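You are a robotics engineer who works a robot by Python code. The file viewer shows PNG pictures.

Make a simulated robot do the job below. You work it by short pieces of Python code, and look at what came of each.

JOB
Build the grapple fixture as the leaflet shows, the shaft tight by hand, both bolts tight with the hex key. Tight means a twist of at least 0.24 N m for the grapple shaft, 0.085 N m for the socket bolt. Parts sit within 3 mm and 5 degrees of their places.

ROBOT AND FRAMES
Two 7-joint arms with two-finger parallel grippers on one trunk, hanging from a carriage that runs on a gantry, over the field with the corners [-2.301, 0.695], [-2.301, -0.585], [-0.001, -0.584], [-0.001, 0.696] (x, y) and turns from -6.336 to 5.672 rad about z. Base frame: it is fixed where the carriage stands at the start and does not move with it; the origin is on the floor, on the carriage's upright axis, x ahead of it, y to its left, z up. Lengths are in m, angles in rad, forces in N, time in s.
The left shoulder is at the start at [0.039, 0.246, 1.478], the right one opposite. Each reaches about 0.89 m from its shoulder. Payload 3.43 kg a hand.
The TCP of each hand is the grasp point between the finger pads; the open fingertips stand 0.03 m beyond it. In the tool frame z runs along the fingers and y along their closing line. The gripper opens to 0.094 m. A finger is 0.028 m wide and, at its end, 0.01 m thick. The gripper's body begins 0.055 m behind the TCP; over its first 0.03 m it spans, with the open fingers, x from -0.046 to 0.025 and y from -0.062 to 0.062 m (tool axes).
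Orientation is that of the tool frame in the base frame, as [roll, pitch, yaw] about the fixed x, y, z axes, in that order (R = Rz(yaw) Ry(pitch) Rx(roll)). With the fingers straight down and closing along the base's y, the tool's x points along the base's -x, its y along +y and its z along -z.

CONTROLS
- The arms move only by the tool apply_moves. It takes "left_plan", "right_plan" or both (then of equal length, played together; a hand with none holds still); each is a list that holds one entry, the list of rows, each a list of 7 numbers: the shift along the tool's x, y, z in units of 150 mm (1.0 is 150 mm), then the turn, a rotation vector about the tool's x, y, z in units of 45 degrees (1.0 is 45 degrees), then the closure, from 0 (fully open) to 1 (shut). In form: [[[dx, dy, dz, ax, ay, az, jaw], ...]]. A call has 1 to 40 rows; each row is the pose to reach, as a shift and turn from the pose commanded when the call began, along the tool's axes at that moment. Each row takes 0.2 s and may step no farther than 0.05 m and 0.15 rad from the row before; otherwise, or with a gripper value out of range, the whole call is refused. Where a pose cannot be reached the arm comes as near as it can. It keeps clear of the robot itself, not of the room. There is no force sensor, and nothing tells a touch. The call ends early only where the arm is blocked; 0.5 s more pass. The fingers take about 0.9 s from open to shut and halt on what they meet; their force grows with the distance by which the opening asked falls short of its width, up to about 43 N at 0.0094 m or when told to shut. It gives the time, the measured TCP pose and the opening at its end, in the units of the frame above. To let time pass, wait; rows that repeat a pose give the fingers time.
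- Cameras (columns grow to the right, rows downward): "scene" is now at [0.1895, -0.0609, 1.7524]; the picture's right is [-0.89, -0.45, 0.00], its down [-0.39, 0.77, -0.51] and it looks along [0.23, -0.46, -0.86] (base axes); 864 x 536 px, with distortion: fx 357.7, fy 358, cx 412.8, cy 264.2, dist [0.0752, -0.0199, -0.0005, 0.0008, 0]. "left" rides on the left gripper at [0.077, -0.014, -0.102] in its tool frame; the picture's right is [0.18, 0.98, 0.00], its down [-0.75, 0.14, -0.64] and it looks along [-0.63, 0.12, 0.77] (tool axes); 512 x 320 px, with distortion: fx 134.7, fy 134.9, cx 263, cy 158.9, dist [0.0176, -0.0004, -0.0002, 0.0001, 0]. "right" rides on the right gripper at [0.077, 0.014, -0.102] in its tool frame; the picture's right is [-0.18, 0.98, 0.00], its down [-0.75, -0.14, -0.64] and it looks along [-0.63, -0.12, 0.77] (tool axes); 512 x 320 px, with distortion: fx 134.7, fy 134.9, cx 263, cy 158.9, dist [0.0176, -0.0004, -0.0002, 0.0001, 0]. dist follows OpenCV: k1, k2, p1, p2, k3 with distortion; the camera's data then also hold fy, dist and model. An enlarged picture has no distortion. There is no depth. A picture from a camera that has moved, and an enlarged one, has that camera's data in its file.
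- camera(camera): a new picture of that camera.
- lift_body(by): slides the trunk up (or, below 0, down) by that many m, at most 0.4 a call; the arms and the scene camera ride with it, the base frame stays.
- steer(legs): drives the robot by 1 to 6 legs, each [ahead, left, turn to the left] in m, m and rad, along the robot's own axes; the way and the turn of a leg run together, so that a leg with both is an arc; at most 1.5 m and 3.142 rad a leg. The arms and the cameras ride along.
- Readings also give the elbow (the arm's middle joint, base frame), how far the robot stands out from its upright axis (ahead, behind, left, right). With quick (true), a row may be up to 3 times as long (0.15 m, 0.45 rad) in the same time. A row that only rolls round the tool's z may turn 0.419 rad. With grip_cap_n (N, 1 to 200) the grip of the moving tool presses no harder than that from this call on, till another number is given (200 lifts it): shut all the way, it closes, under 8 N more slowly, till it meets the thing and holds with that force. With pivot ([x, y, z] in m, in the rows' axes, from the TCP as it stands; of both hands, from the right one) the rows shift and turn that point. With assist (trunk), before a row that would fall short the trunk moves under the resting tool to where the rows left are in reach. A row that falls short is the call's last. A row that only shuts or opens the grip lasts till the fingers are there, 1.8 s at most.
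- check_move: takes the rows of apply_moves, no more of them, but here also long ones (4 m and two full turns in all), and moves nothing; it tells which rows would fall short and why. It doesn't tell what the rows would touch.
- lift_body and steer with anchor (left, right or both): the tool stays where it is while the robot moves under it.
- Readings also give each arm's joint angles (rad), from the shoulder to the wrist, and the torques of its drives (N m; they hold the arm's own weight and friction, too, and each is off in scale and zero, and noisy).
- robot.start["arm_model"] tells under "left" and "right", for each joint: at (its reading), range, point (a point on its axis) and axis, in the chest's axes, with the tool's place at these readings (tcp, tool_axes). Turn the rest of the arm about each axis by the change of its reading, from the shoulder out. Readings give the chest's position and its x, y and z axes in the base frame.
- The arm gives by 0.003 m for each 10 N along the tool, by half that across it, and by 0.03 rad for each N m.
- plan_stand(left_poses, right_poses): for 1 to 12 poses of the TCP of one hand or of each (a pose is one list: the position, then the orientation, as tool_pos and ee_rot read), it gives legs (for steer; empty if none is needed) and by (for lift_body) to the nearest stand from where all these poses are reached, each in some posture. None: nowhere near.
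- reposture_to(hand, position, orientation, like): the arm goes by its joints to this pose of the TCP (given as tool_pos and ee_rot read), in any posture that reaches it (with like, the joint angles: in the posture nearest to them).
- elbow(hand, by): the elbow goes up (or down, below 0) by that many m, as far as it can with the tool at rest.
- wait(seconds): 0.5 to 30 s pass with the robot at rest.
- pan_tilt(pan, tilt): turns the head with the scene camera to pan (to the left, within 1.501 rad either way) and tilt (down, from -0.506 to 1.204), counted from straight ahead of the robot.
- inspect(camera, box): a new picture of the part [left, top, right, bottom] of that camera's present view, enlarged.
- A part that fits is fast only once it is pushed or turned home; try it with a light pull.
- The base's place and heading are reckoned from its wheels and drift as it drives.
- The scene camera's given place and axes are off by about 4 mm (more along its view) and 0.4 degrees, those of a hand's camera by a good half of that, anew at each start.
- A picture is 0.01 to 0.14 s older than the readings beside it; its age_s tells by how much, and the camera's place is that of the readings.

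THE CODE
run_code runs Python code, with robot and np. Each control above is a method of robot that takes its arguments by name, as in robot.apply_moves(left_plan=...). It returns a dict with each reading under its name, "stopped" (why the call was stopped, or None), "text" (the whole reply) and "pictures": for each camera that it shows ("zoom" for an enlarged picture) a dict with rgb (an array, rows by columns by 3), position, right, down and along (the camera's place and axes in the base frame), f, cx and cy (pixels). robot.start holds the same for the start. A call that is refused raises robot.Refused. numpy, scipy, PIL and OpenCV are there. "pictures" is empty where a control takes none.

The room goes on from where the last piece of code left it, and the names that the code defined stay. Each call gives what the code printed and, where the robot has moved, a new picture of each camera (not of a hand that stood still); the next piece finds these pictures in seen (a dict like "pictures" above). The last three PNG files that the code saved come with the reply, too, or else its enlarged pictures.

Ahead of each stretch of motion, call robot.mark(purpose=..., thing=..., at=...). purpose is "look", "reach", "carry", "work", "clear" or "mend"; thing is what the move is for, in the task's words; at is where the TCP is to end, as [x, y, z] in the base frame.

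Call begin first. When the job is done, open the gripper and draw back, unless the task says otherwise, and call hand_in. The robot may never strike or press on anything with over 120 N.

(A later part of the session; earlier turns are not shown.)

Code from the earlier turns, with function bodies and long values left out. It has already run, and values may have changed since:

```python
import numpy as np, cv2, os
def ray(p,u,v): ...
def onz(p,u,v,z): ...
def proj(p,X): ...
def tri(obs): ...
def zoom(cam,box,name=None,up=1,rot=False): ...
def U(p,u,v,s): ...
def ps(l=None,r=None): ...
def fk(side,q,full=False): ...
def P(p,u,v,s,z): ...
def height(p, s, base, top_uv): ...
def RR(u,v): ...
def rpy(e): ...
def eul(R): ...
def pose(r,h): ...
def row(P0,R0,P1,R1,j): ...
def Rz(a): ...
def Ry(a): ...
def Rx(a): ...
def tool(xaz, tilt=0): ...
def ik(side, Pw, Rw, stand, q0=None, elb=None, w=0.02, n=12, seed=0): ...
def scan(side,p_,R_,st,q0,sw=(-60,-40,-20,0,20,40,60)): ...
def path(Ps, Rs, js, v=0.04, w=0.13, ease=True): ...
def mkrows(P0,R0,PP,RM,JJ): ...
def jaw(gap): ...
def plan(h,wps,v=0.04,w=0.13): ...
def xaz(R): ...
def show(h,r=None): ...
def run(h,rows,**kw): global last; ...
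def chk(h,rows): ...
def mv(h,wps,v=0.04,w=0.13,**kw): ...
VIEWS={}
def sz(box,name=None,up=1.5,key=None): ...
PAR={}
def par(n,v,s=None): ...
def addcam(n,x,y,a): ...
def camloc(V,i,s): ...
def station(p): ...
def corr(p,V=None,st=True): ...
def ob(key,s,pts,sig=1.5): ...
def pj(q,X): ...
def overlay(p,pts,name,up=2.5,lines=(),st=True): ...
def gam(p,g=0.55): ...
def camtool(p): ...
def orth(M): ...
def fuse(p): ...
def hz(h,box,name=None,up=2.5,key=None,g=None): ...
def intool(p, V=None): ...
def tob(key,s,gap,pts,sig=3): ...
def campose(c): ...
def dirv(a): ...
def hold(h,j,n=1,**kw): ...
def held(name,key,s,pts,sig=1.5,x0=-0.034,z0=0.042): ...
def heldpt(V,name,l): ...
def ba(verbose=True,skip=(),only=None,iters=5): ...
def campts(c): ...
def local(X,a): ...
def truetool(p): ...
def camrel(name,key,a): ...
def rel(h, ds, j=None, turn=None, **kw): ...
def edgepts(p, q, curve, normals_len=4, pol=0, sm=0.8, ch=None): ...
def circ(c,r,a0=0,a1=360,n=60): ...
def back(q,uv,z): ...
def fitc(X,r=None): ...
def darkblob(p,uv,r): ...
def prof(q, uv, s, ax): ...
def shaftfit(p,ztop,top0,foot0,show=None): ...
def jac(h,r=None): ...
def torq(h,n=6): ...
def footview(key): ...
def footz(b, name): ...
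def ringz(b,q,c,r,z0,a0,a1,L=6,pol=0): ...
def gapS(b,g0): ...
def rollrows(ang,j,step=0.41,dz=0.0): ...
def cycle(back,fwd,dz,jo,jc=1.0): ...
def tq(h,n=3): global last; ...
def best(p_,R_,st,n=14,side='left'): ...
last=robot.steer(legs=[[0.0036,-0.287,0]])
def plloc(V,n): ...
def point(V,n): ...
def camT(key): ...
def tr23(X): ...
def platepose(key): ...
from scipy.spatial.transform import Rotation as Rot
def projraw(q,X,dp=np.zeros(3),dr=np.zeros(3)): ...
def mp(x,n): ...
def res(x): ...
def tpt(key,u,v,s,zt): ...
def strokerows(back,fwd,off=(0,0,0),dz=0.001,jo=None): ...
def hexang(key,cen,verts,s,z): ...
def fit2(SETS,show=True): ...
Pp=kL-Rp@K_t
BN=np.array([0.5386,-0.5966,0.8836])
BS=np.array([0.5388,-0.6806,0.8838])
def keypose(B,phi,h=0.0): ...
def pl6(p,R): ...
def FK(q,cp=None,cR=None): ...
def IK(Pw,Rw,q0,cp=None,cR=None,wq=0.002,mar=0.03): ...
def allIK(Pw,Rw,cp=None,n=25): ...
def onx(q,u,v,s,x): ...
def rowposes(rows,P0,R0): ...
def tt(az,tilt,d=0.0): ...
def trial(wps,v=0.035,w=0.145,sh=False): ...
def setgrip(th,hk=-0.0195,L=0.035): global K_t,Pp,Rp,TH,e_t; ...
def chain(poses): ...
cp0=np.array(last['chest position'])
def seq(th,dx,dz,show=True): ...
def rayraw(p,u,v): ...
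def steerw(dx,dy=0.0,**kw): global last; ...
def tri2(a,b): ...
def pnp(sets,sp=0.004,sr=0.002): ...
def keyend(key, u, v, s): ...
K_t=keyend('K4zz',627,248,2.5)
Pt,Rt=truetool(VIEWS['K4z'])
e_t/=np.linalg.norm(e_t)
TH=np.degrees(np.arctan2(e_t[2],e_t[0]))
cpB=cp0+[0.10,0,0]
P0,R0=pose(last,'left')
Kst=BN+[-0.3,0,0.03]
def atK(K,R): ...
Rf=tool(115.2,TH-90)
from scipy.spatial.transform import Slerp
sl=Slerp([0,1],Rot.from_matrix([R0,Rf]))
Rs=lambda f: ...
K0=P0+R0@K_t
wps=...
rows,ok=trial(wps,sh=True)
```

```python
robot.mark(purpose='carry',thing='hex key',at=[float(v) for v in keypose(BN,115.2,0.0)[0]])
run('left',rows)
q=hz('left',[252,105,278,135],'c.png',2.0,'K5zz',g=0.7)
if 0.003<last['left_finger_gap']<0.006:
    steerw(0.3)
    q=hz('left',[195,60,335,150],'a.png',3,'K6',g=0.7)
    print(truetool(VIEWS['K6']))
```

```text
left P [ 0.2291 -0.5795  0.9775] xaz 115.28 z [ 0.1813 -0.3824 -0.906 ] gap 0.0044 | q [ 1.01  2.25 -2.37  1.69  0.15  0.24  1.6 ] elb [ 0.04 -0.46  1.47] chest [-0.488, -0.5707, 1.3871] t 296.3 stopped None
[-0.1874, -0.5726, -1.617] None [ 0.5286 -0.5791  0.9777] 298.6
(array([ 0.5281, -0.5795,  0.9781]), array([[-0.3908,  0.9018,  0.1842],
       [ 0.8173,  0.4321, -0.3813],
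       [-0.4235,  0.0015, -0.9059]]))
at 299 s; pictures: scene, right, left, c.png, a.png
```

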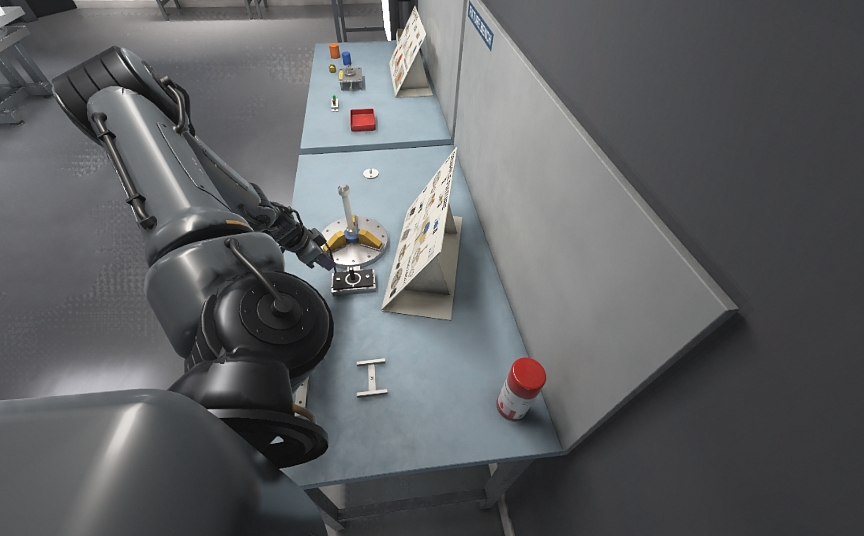

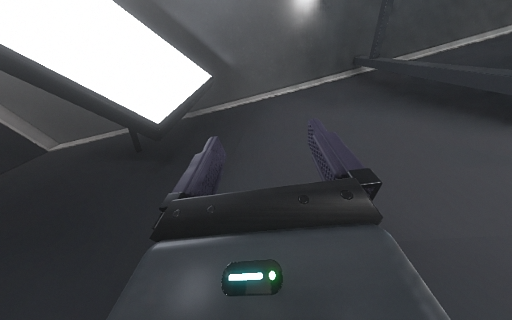

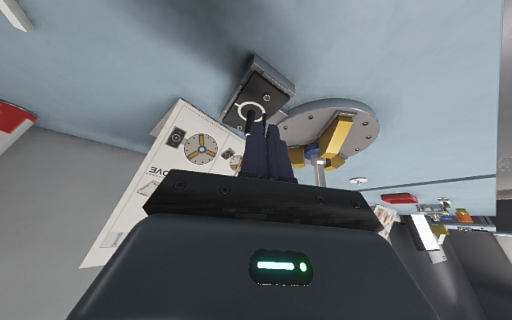

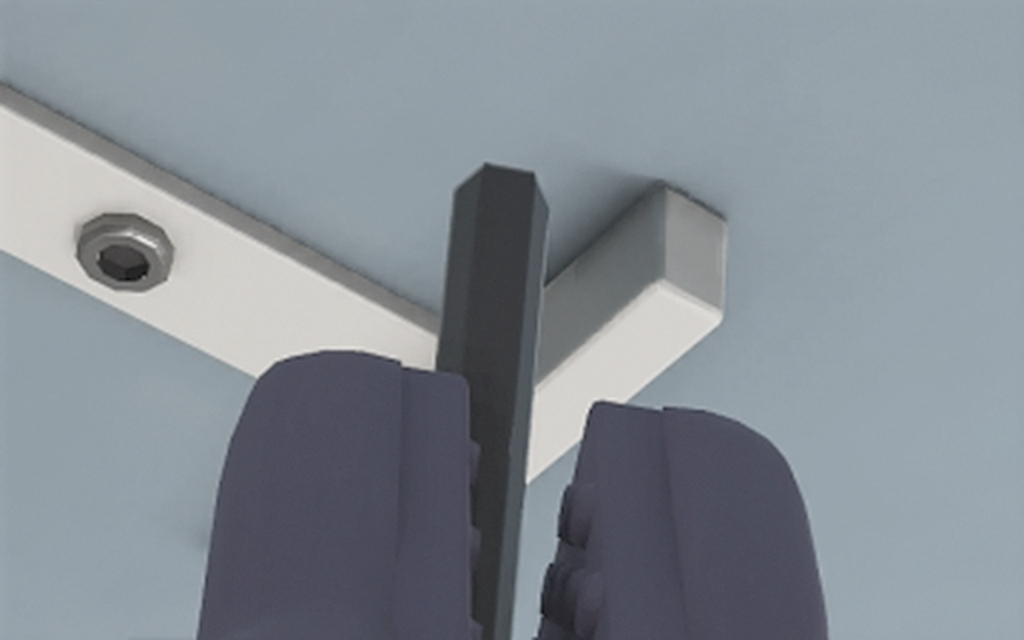

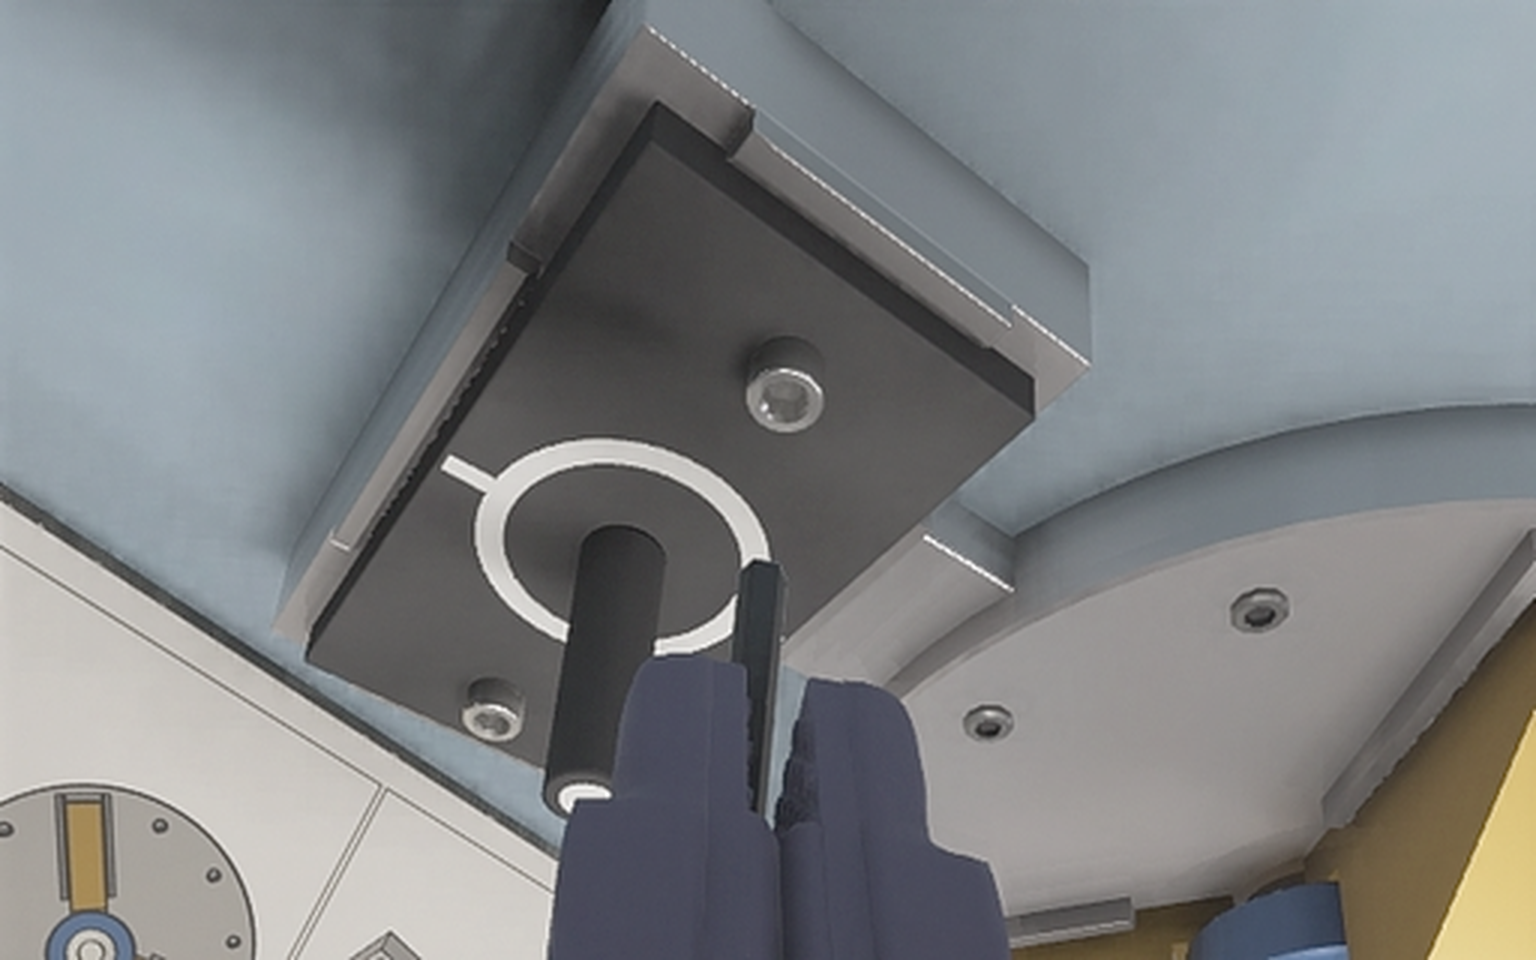

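```python
q=hz('left',[257,89,277,104],'c.png',2.0,'K6z',g=0.7)
q=sz([312,238,384,298],'b.png',1.7,'S63')
Pt,Rt=pnp([('K6',3,[(point(PAR,('pad','pNW')),(650,28)),(point(PAR,('pad','pNE')),(1089,364)),(point(PAR,('pad','pSW')),(272,630)),(BN,(785,398)),(BS,(492,718)),(point(PAR,('s',150)),(1259,611)),(point(PAR,('s',180)),(988,724))])],sr=0.004)
print('key end',Pt+Rt@K_t,'axis',Rt@e_t,'to bolt',BN-(Pt+Rt@K_t),'phi',np.degrees(np.arctan2(Rt[1,1],Rt[0,1]))+90)
```

```text
dp [-0.7  1.1 -1.1 -2.  -3.1  1.7] sd [0.6 0.5 0.7 2.7 2.6 1.7] res [-1.6 -1.7  0.6 -0.2  1.  -0.9  1.3  0.4  1.3  2.  -1.4  0.6 -1.   0.1]
key end [ 0.5366 -0.5955  0.915 ] axis [ 0.0043 -0.0009 -1.    ] to bolt [ 0.002  -0.0011 -0.0314] phi 115.69413725344356
at 299 s; pictures: c.png, b.png
```

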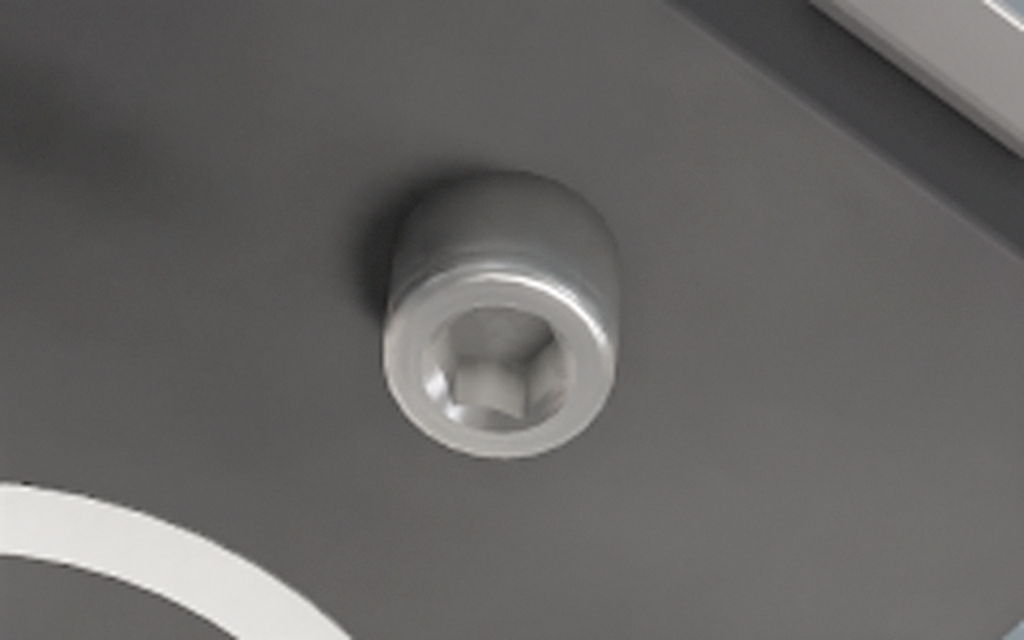

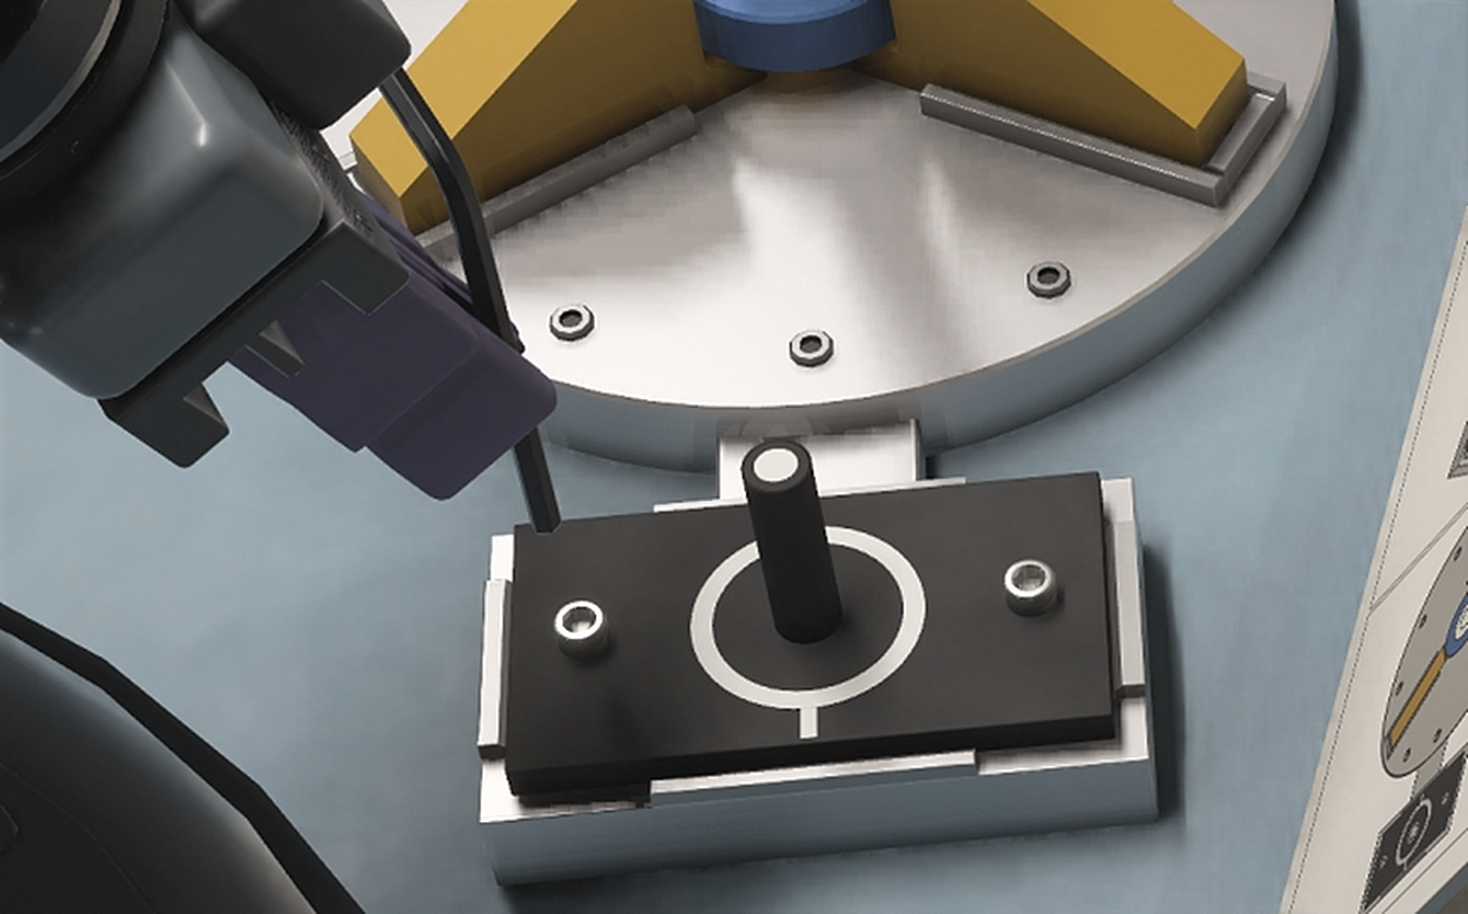

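```python
def mvkey(dK,dR=None,steps=(1.0,),lat=None,**kw):
    # move the key's end by dK (world), turning by dR about it
    P0,R0=pose(last,'left'); rows=[]; rv=np.zeros(3) if dR is None else Rot.from_matrix(dR).as_rotvec()
    for i,f in enumerate(steps):
        fl=f if lat is None else lat[i]
        R=Rot.from_rotvec(rv*fl).as_matrix()@R0; K=P0+R0@K_t+np.array(dK)*[fl,fl,f]
        p=K-R@K_t
        rows.append([float(v) for v in list(R0.T@(p-P0)/0.15)+list(Rot.from_matrix(R0.T@R).as_rotvec()/(np.pi/4))+[1.0]])
    run('left',rows,**kw)
dR=tool(115.2,TH-90)@Rt.T; print(np.degrees(Rot.from_matrix(dR).as_rotvec()))
mvkey([0.002,-0.0011,-0.028],dR,steps=(0.45,0.8,1.0),lat=(0.8,1,1))
q=hz('left',[252,103,278,125],'c.png',2.5,'K7z',g=0.7)
q=hz('left',[195,70,335,160],'a.png',3,'K7',g=0.7)
q=sz([328,262,356,286],'b.png',1.5,'S64')
print(truetool(VIEWS['K7']))
```

```text
[ 0.0499  0.2462 -0.4939]
left P [ 0.5294 -0.5801  0.9488] xaz 114.99 z [ 0.181  -0.3846 -0.9052] gap 0.0044 | q [ 1.1   2.2  -2.47  1.62  0.17  0.23  1.6 ] elb [ 0.35 -0.46  1.45] chest [-0.1892, -0.5719, 1.3879] t 300.2 stopped None
(array([ 0.5291, -0.5804,  0.9496]), array([[-0.3847,  0.9052,  0.1807],
       [ 0.8197,  0.425 , -0.384 ],
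       [-0.4243,  0.0004, -0.9055]]))
at 300 s; pictures: scene, left, c.png, a.png, b.png
```

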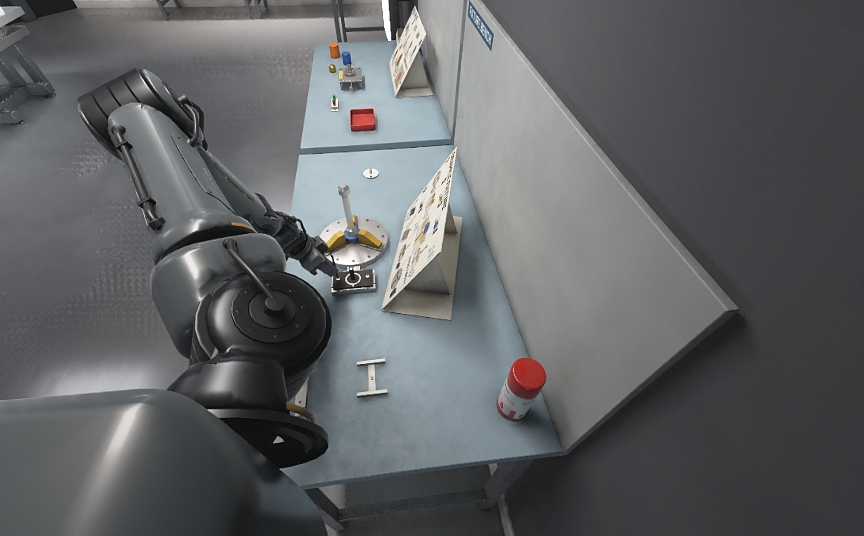

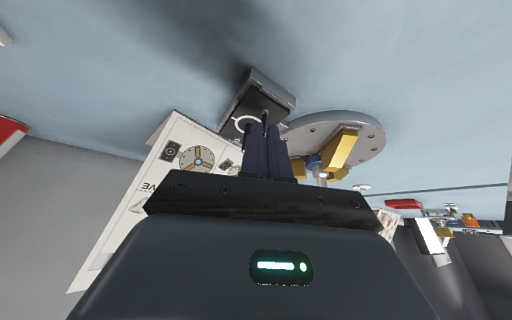

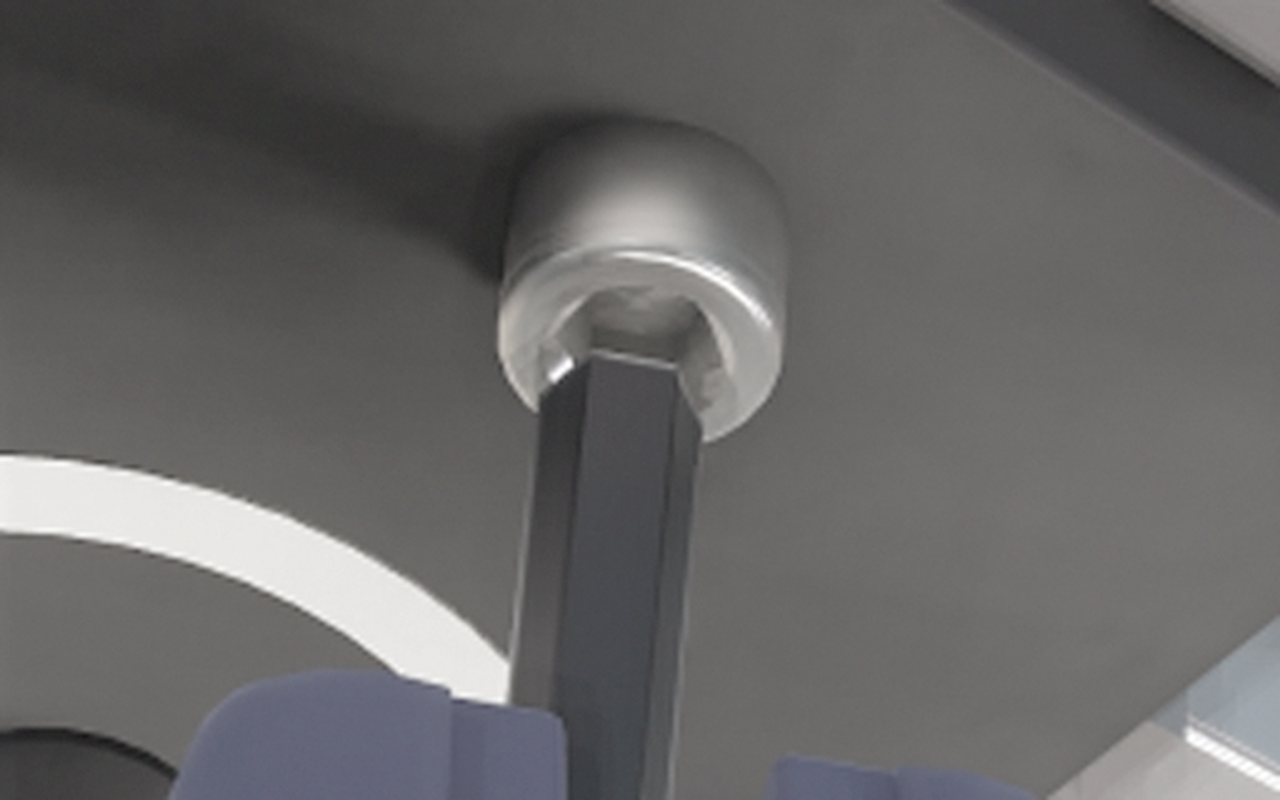

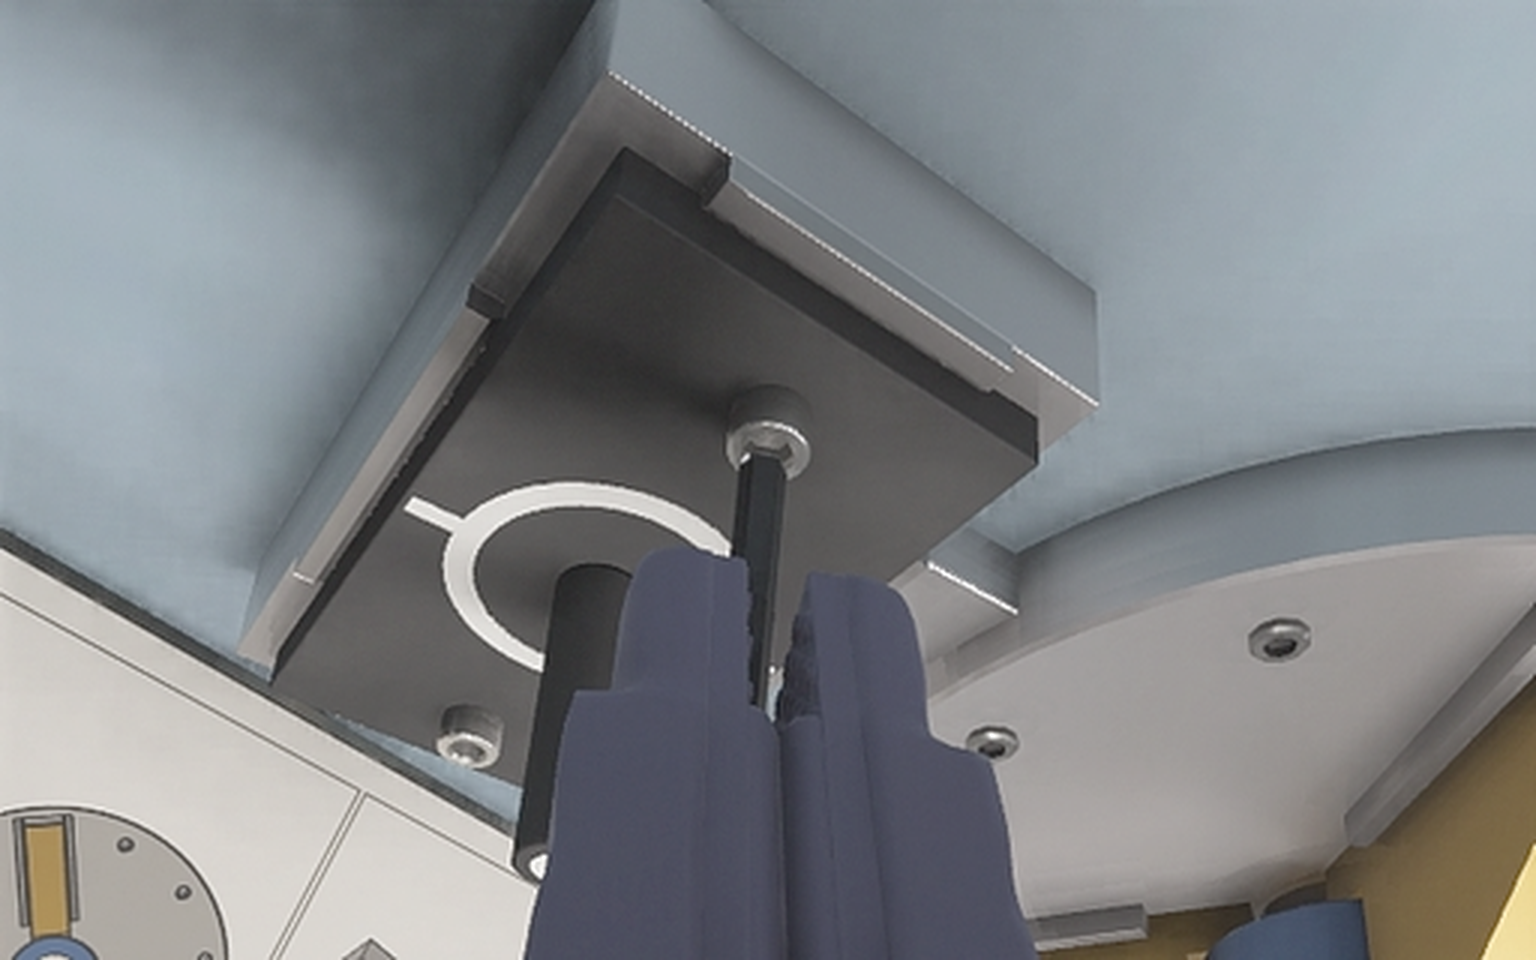

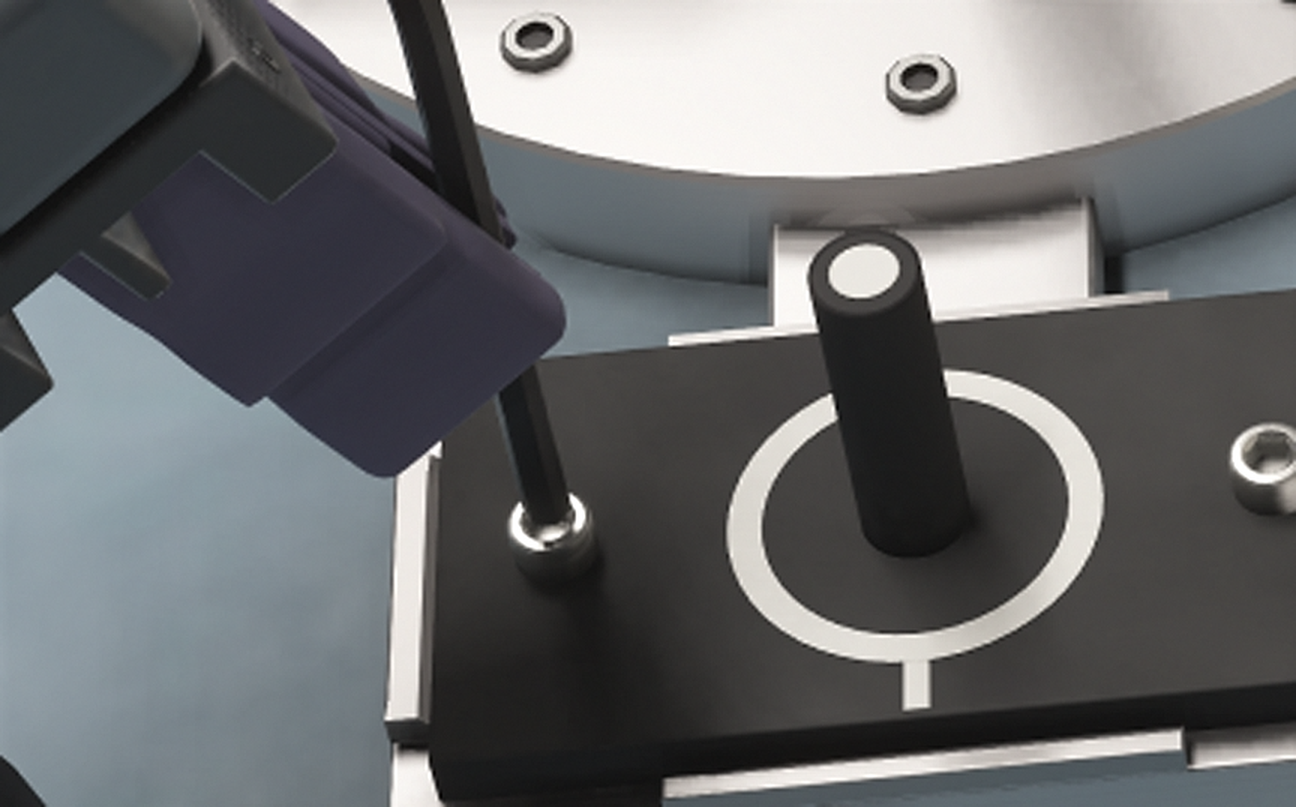

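```python
def reloff(B,views):
    rowsA=[];b=[]
    for key,s,uvB,uvK,wt in views:
        q_=corr(VIEWS[key]); J=np.array([(projraw(q_,B+1e-3*e)-projraw(q_,B))/1e-3 for e in np.eye(3)]).T*s
        sc=np.linalg.norm(J[0]); rowsA.append(J/sc*wt); b.append((np.array(uvK,float)-np.array(uvB,float))/sc*wt)
    A=np.vstack(rowsA); b=np.concatenate(b); d=np.linalg.lstsq(A,b,rcond=None)[0]
    print('key end - head top (mm)',np.round(d*1000,2),'res',np.round((A@d-b)*1000,2)); return d
d=reloff(BN,[('K7z',2.5,(639,349),(620.5,417),2),('S64',1.5,(548,526),(546,508),1)])
Pt,Rt=pnp([('K7',3,[(point(PAR,('pad','pNW')),(609,72)),(point(PAR,('pad','pNE')),(1098,405)),(point(PAR,('pad','pSW')),(236,656)),(BN,(768,451)),(BS,(466,747)),(point(PAR,('s',150)),(1279,643)),(point(PAR,('s',180)),(993,745))])],sr=0.004)
print(Pt+Rt@K_t-BN,Rt@e_t)
```

```text
key end - head top (mm) [-0.3  -0.26  3.16] res [ 0.08  0.13 -0.04  0.32]
dp [ 0.7  0.6 -1.5 -1.4 -3.  -1. ] sd [0.5 0.4 0.6 2.6 2.5 1.8] res [-0.6 -0.7  0.1 -0.6  0.3 -1.9  0.7  0.2  1.4  2.6 -0.4 -0.1 -1.4  0.7]
[-0.0002 -0.0007  0.0025] [ 0.0036 -0.0017 -1.    ]
at 300 s; pictures: none, as the robot has not moved
```

```python
mvkey([0.0003,0.0004,-0.0062],steps=(0.3,0.55,0.8,1.0),lat=(1,1,1,1))
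q=hz('left',[252,103,278,125],'c.png',2.5,'K8z',g=0.7)
q=sz([328,262,356,286],'b.png',1.5,'S65')
print(truetool(VIEWS['K8z'])[0],last['left_joint torques'])
```

```text
left P [ 0.5303 -0.5786  0.9436] xaz 114.99 z [ 0.181  -0.3846 -0.9052] gap 0.0044 | q [ 1.13  2.19 -2.49  1.61  0.17  0.23  1.59] elb [ 0.35 -0.46  1.44] chest [-0.1892, -0.5719, 1.3879] t 301.2 stopped None
[ 0.5299 -0.5796  0.9444] [-9.56, 8.48, 3.92, -1.7, 1.04, 0.08, 0.01]
at 301 s; pictures: scene, left, c.png, b.png
```

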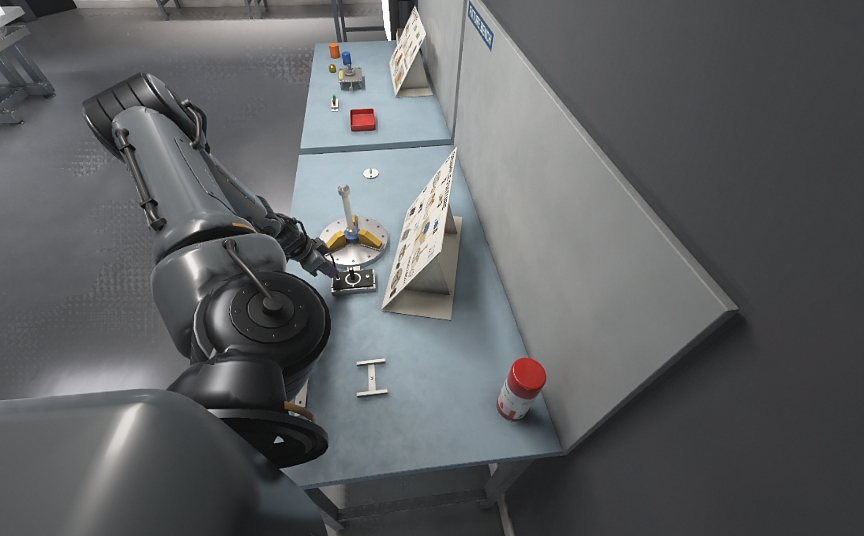

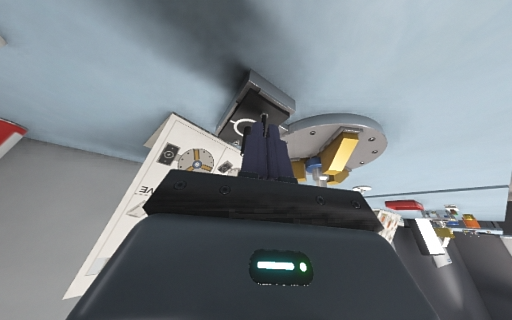

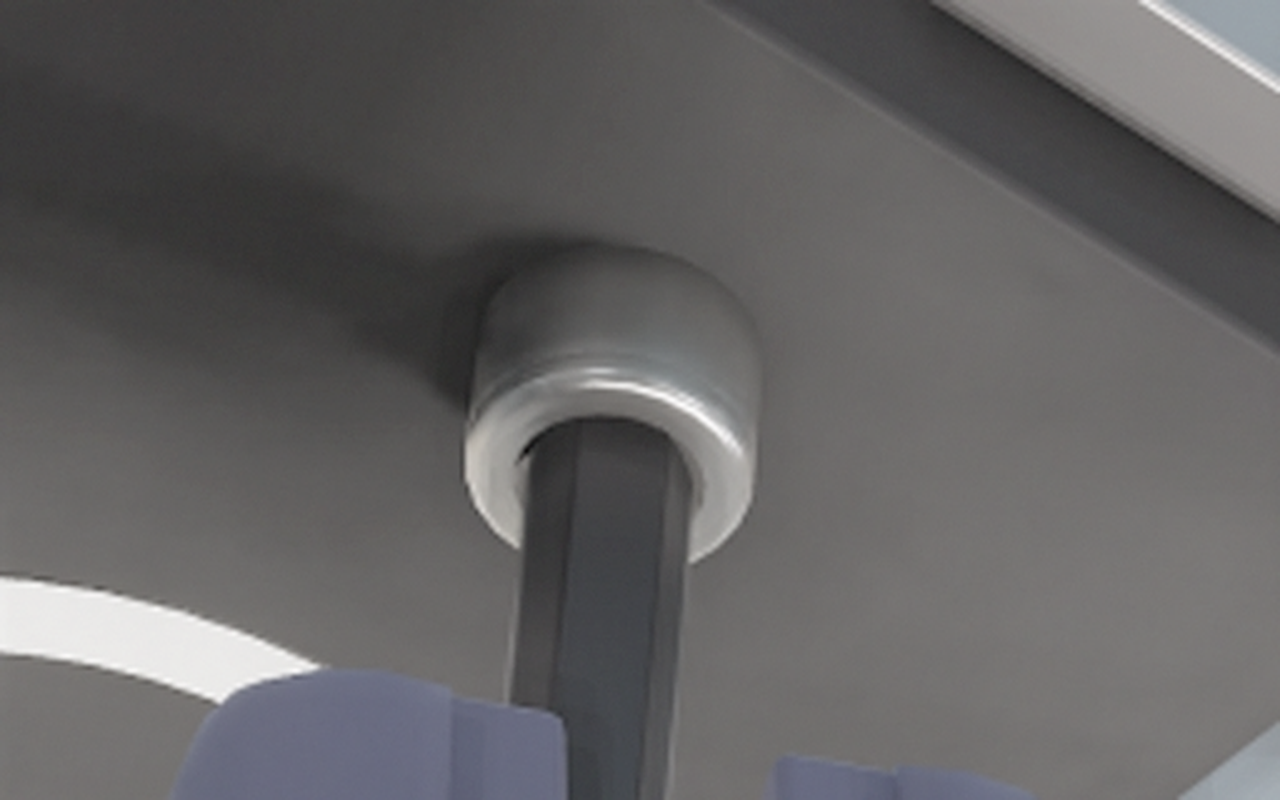

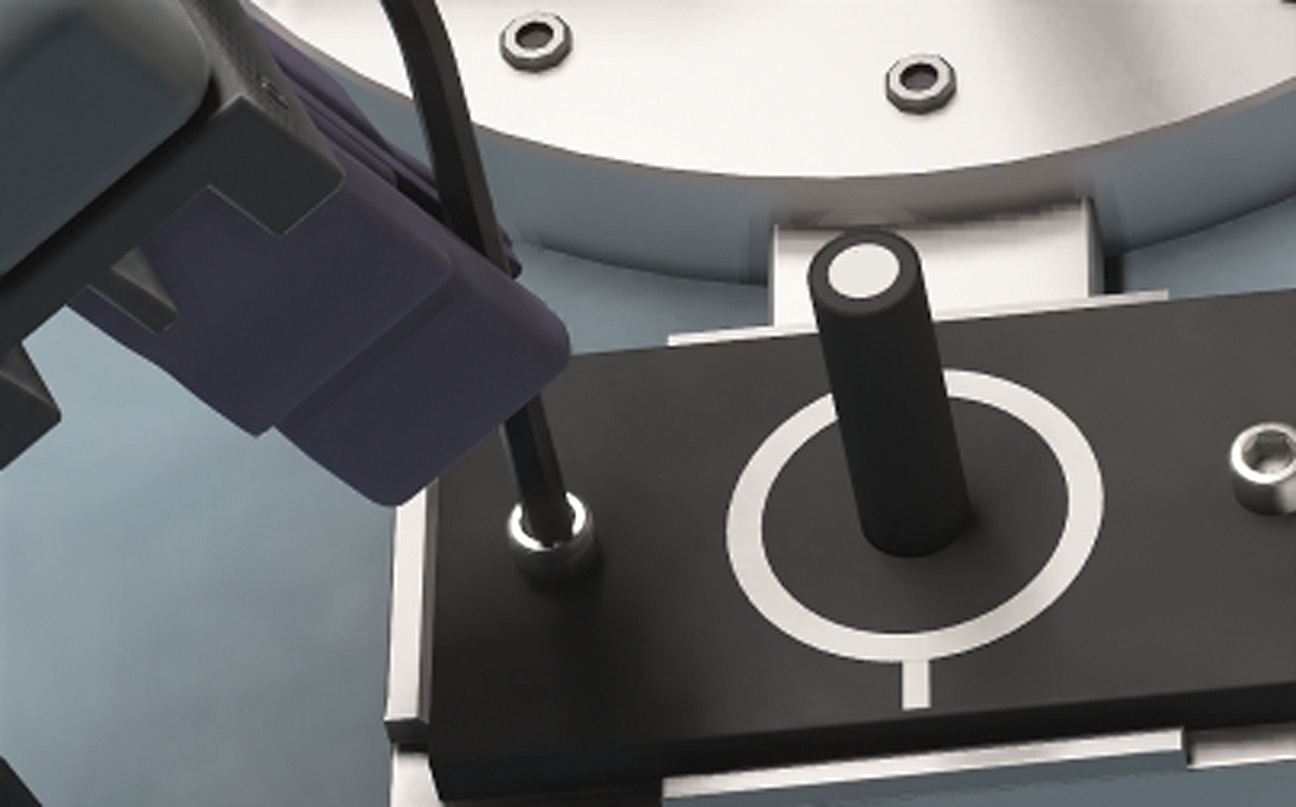

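```python
def conerows(deg,dz=0.0,step=7.0,Kp=None):
    P0,R0=pose(last,'left'); Kp=K_t if Kp is None else Kp; n=int(np.ceil(abs(deg)/step)); rows=[]
    for i in range(1,n+1):
        Rl=Rot.from_rotvec(e_t*np.radians(deg)*i/n)
        p=Kp-Rl.apply(Kp)+e_t*dz*min(1,i/2)
        rows.append([float(v) for v in list(p/0.15)+list(Rl.as_rotvec()/(np.pi/4))+[1.0]])
    return rows
print(chk('left',conerows(70))['text'][:200])
robot.mark(purpose='work',thing='socket bolt',at=[float(v) for v in keypose(BN,70,-0.0035)[0]])
mvkey([0,0,-0.0016],steps=(1.0,))
q=hz('left',[252,103,278,125],'c.png',2.0,'K9z',g=0.7)
T0=tq('left',7)
run('left',conerows(30))
T1=tq('left',7)
q=hz('left',[252,103,278,125],'a.png',2.0,'K10z',g=0.7)
q=sz([318,245,366,290],'b.png',1.5,'S66')
```

```text
10 rows: every row is in reach
every row is in reach
left P [ 0.5304 -0.5784  0.9434] xaz 115.11 z [ 0.1802 -0.3859 -0.9048] gap 0.0044 | q [ 1.13  2.19 -2.5   1.6   0.18  0.23  1.59] elb [ 0.35 -0.46  1.44] chest [-0.1876, -0.5712, 1.3876] t 301.6 stopped None
t7 [-0.01 -0.02 -0.09  0.    0.01 -0.04 -0.06  0.  ] mean [-8.82  7.56  3.15 -2.02  0.54 -0.19 -0.03]
left P [ 0.5409 -0.5772  0.9427] xaz 85.31 z [-0.043  -0.4193 -0.9068] gap 0.0043 | q [ 1.17  2.1  -2.55  1.4   0.18  0.58  1.19] elb [ 0.36 -0.48  1.43] chest [-0.1871, -0.5708, 1.386] t 306.5 stopped None
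t7 [-0.07 -0.04 -0.03 -0.01 -0.02  0.   -0.03 -0.08] mean [-8.53  7.72  2.77 -2.88  0.57 -0.07 -0.04]
at 310 s; pictures: scene, left, c.png, a.png, b.png
```

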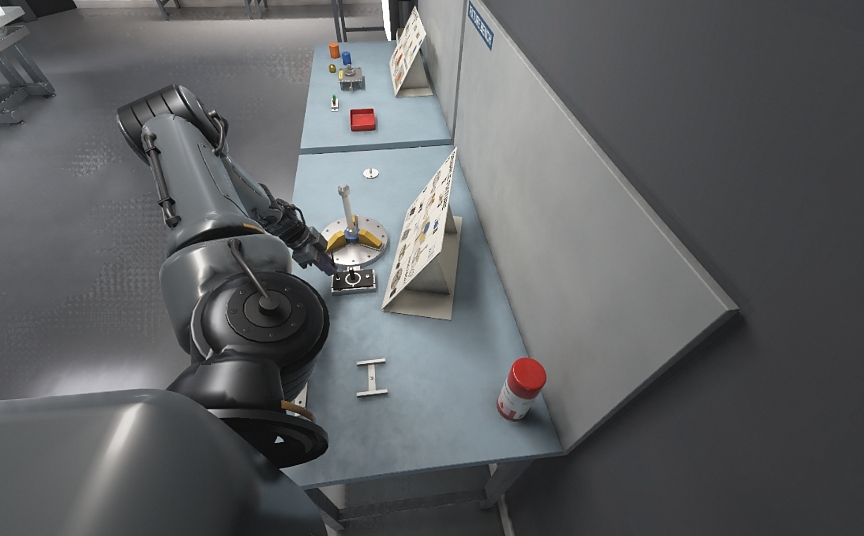

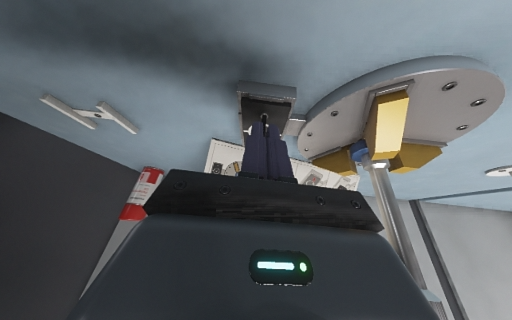

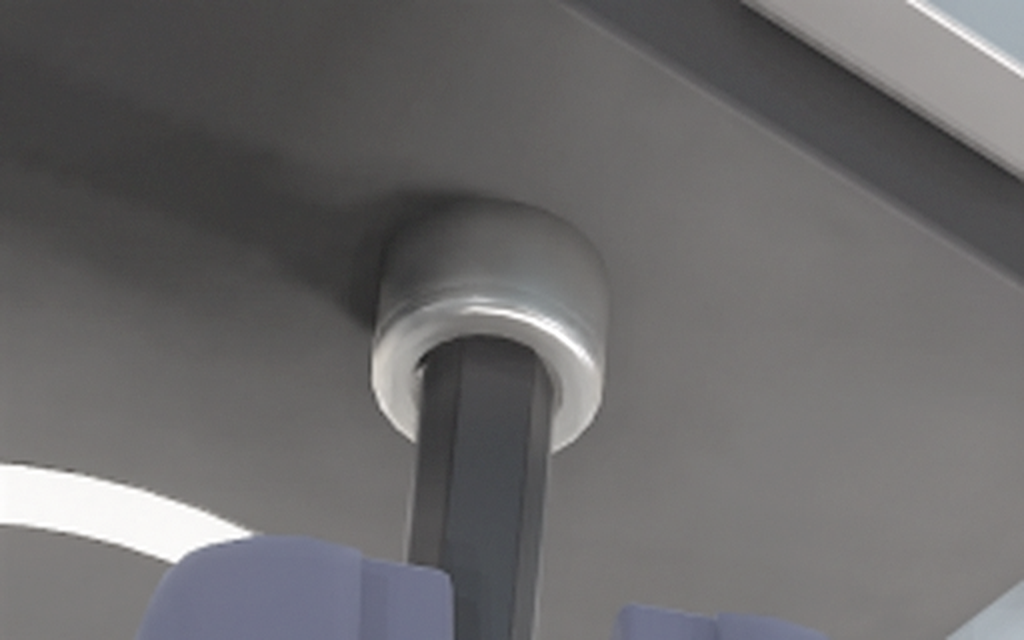

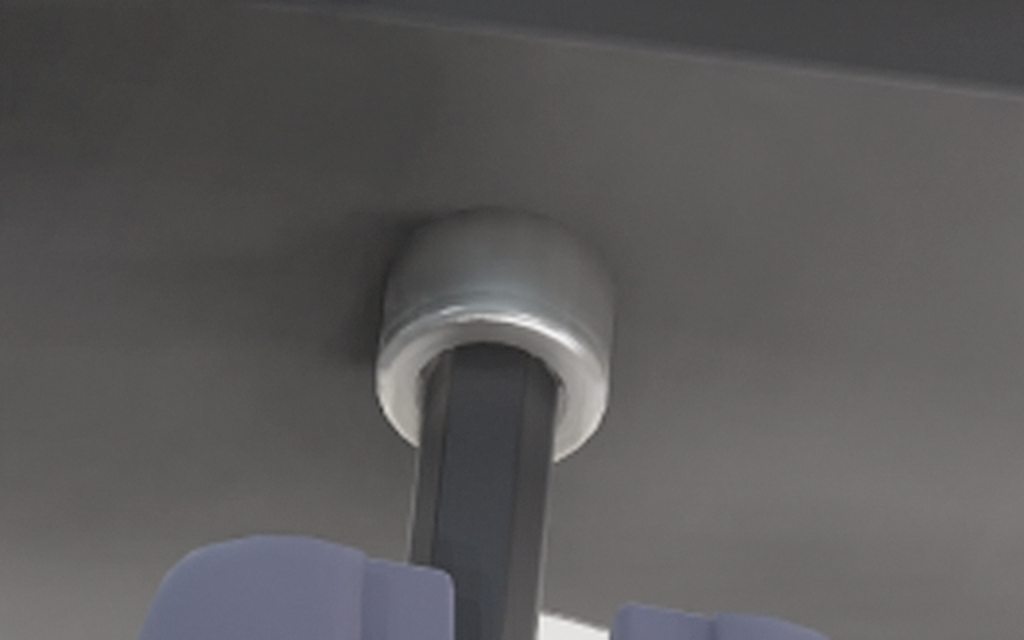

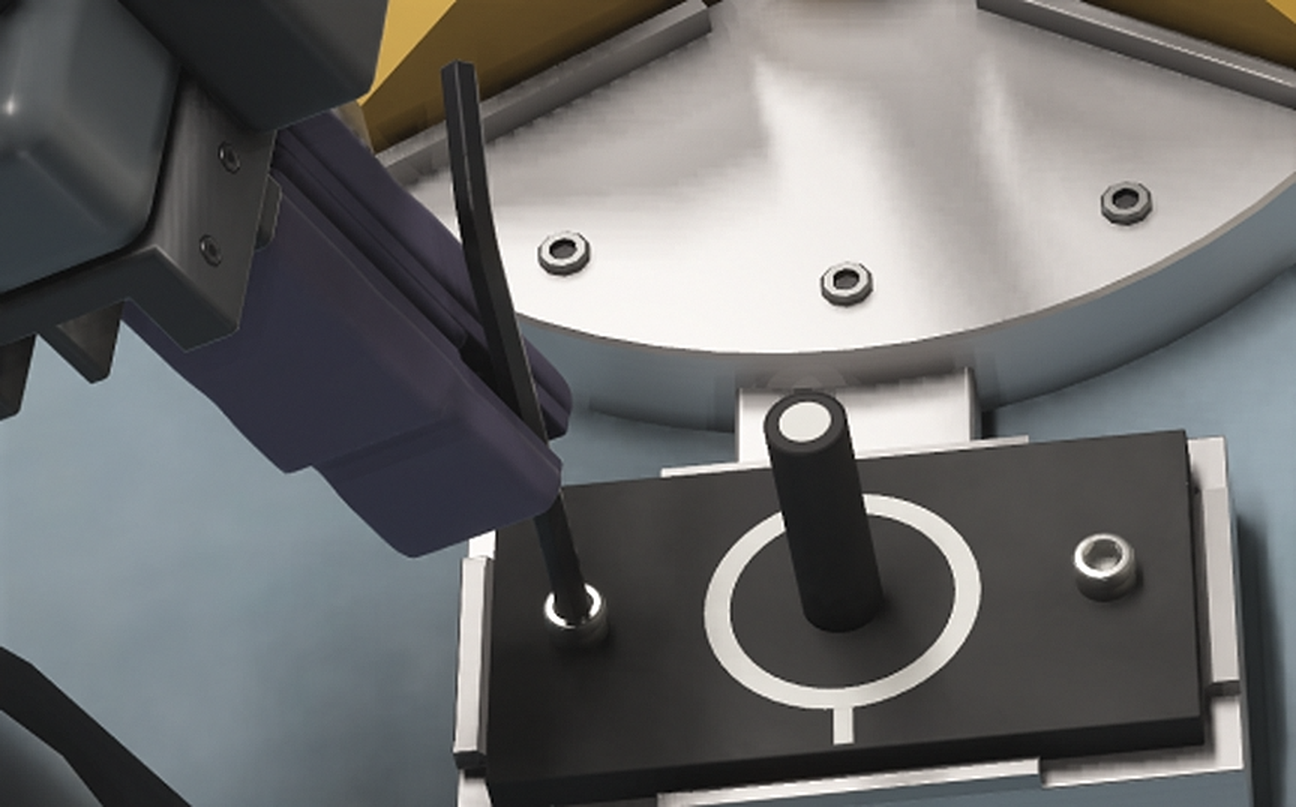

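```python
q=sz([322,243,346,267],'b.png',1.7,'S66z')
q=corr(VIEWS['S66'])
Bs=P(q,575,609,1.5,0.8836); print('bolt in scene',Bs, Bs-BN)
e1=P(q,458,70,1.5,0.8806+0.092)-(Bs-BN); print('short end',e1,np.degrees(np.arctan2(*(e1-BN)[[1,0]])),np.linalg.norm((e1-BN)[:2]))
print(last['left_finger_gap'],np.round(T0.mean(0),3),np.round(T1.mean(0),3))
print(last['text'][:900])
```

```text
bolt in scene [ 0.5378 -0.597   0.8836] [-0.0008 -0.0004  0.    ]
short end [ 0.5726 -0.5929  0.9726] 6.26275516499286 0.03419176735329034
0.0043 [-8.816  7.559  3.149 -2.021  0.538 -0.19  -0.026] [-8.529  7.72   2.769 -2.875  0.569 -0.07  -0.035]
time_s: 310.0
left_tool_pos: [0.5411, -0.5771, 0.9427]
left_ee_rot: [-3.135, 0.437, 1.487]
left_finger_gap: 0.0043
left_joint angles: [1.169, 2.105, -2.555, 1.391, 0.187, 0.586, 1.192]
left_joint torques: [-8.67, 7.58, 3.24, -3.37, 0.59, -0.14, -0.08]
left_elbow: [0.3627, -0.4828, 1.4274]
right_tool_pos: [-0.5424, -0.871, 1.0559]
right_ee_rot: [-3.141, 0.002, 1.523]
right_finger_gap: 0.0939
right_joint angles: [-0.77, 2.157, 0.283, 2.346, -0.878, -0.066, 2.632]
right_joint torques: [11.84, 7.48, 5.64, 0.6, -0.04, 0.19, 0.04]
right_elbow: [-0.7192, -0.7465, 1.5068]
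trunk travel left (down, up): [-0.541, 0.24]
robot x, y, heading: [-0.1883, -0.5692, -1.617]
stands out: [0.378, 0.186, 0.784, 0.607]
chest position: [-0.1872, -0.5708, 1.3859]
chest axes: [[-0.0463, -0.9989, 0.0], [0.9989, -0.0463, 0.0001], [-0.0001, 0.0, 1.0]]
head pan, tilt: [1.497, 0.852]
at 310 s; pictures: b.png
```

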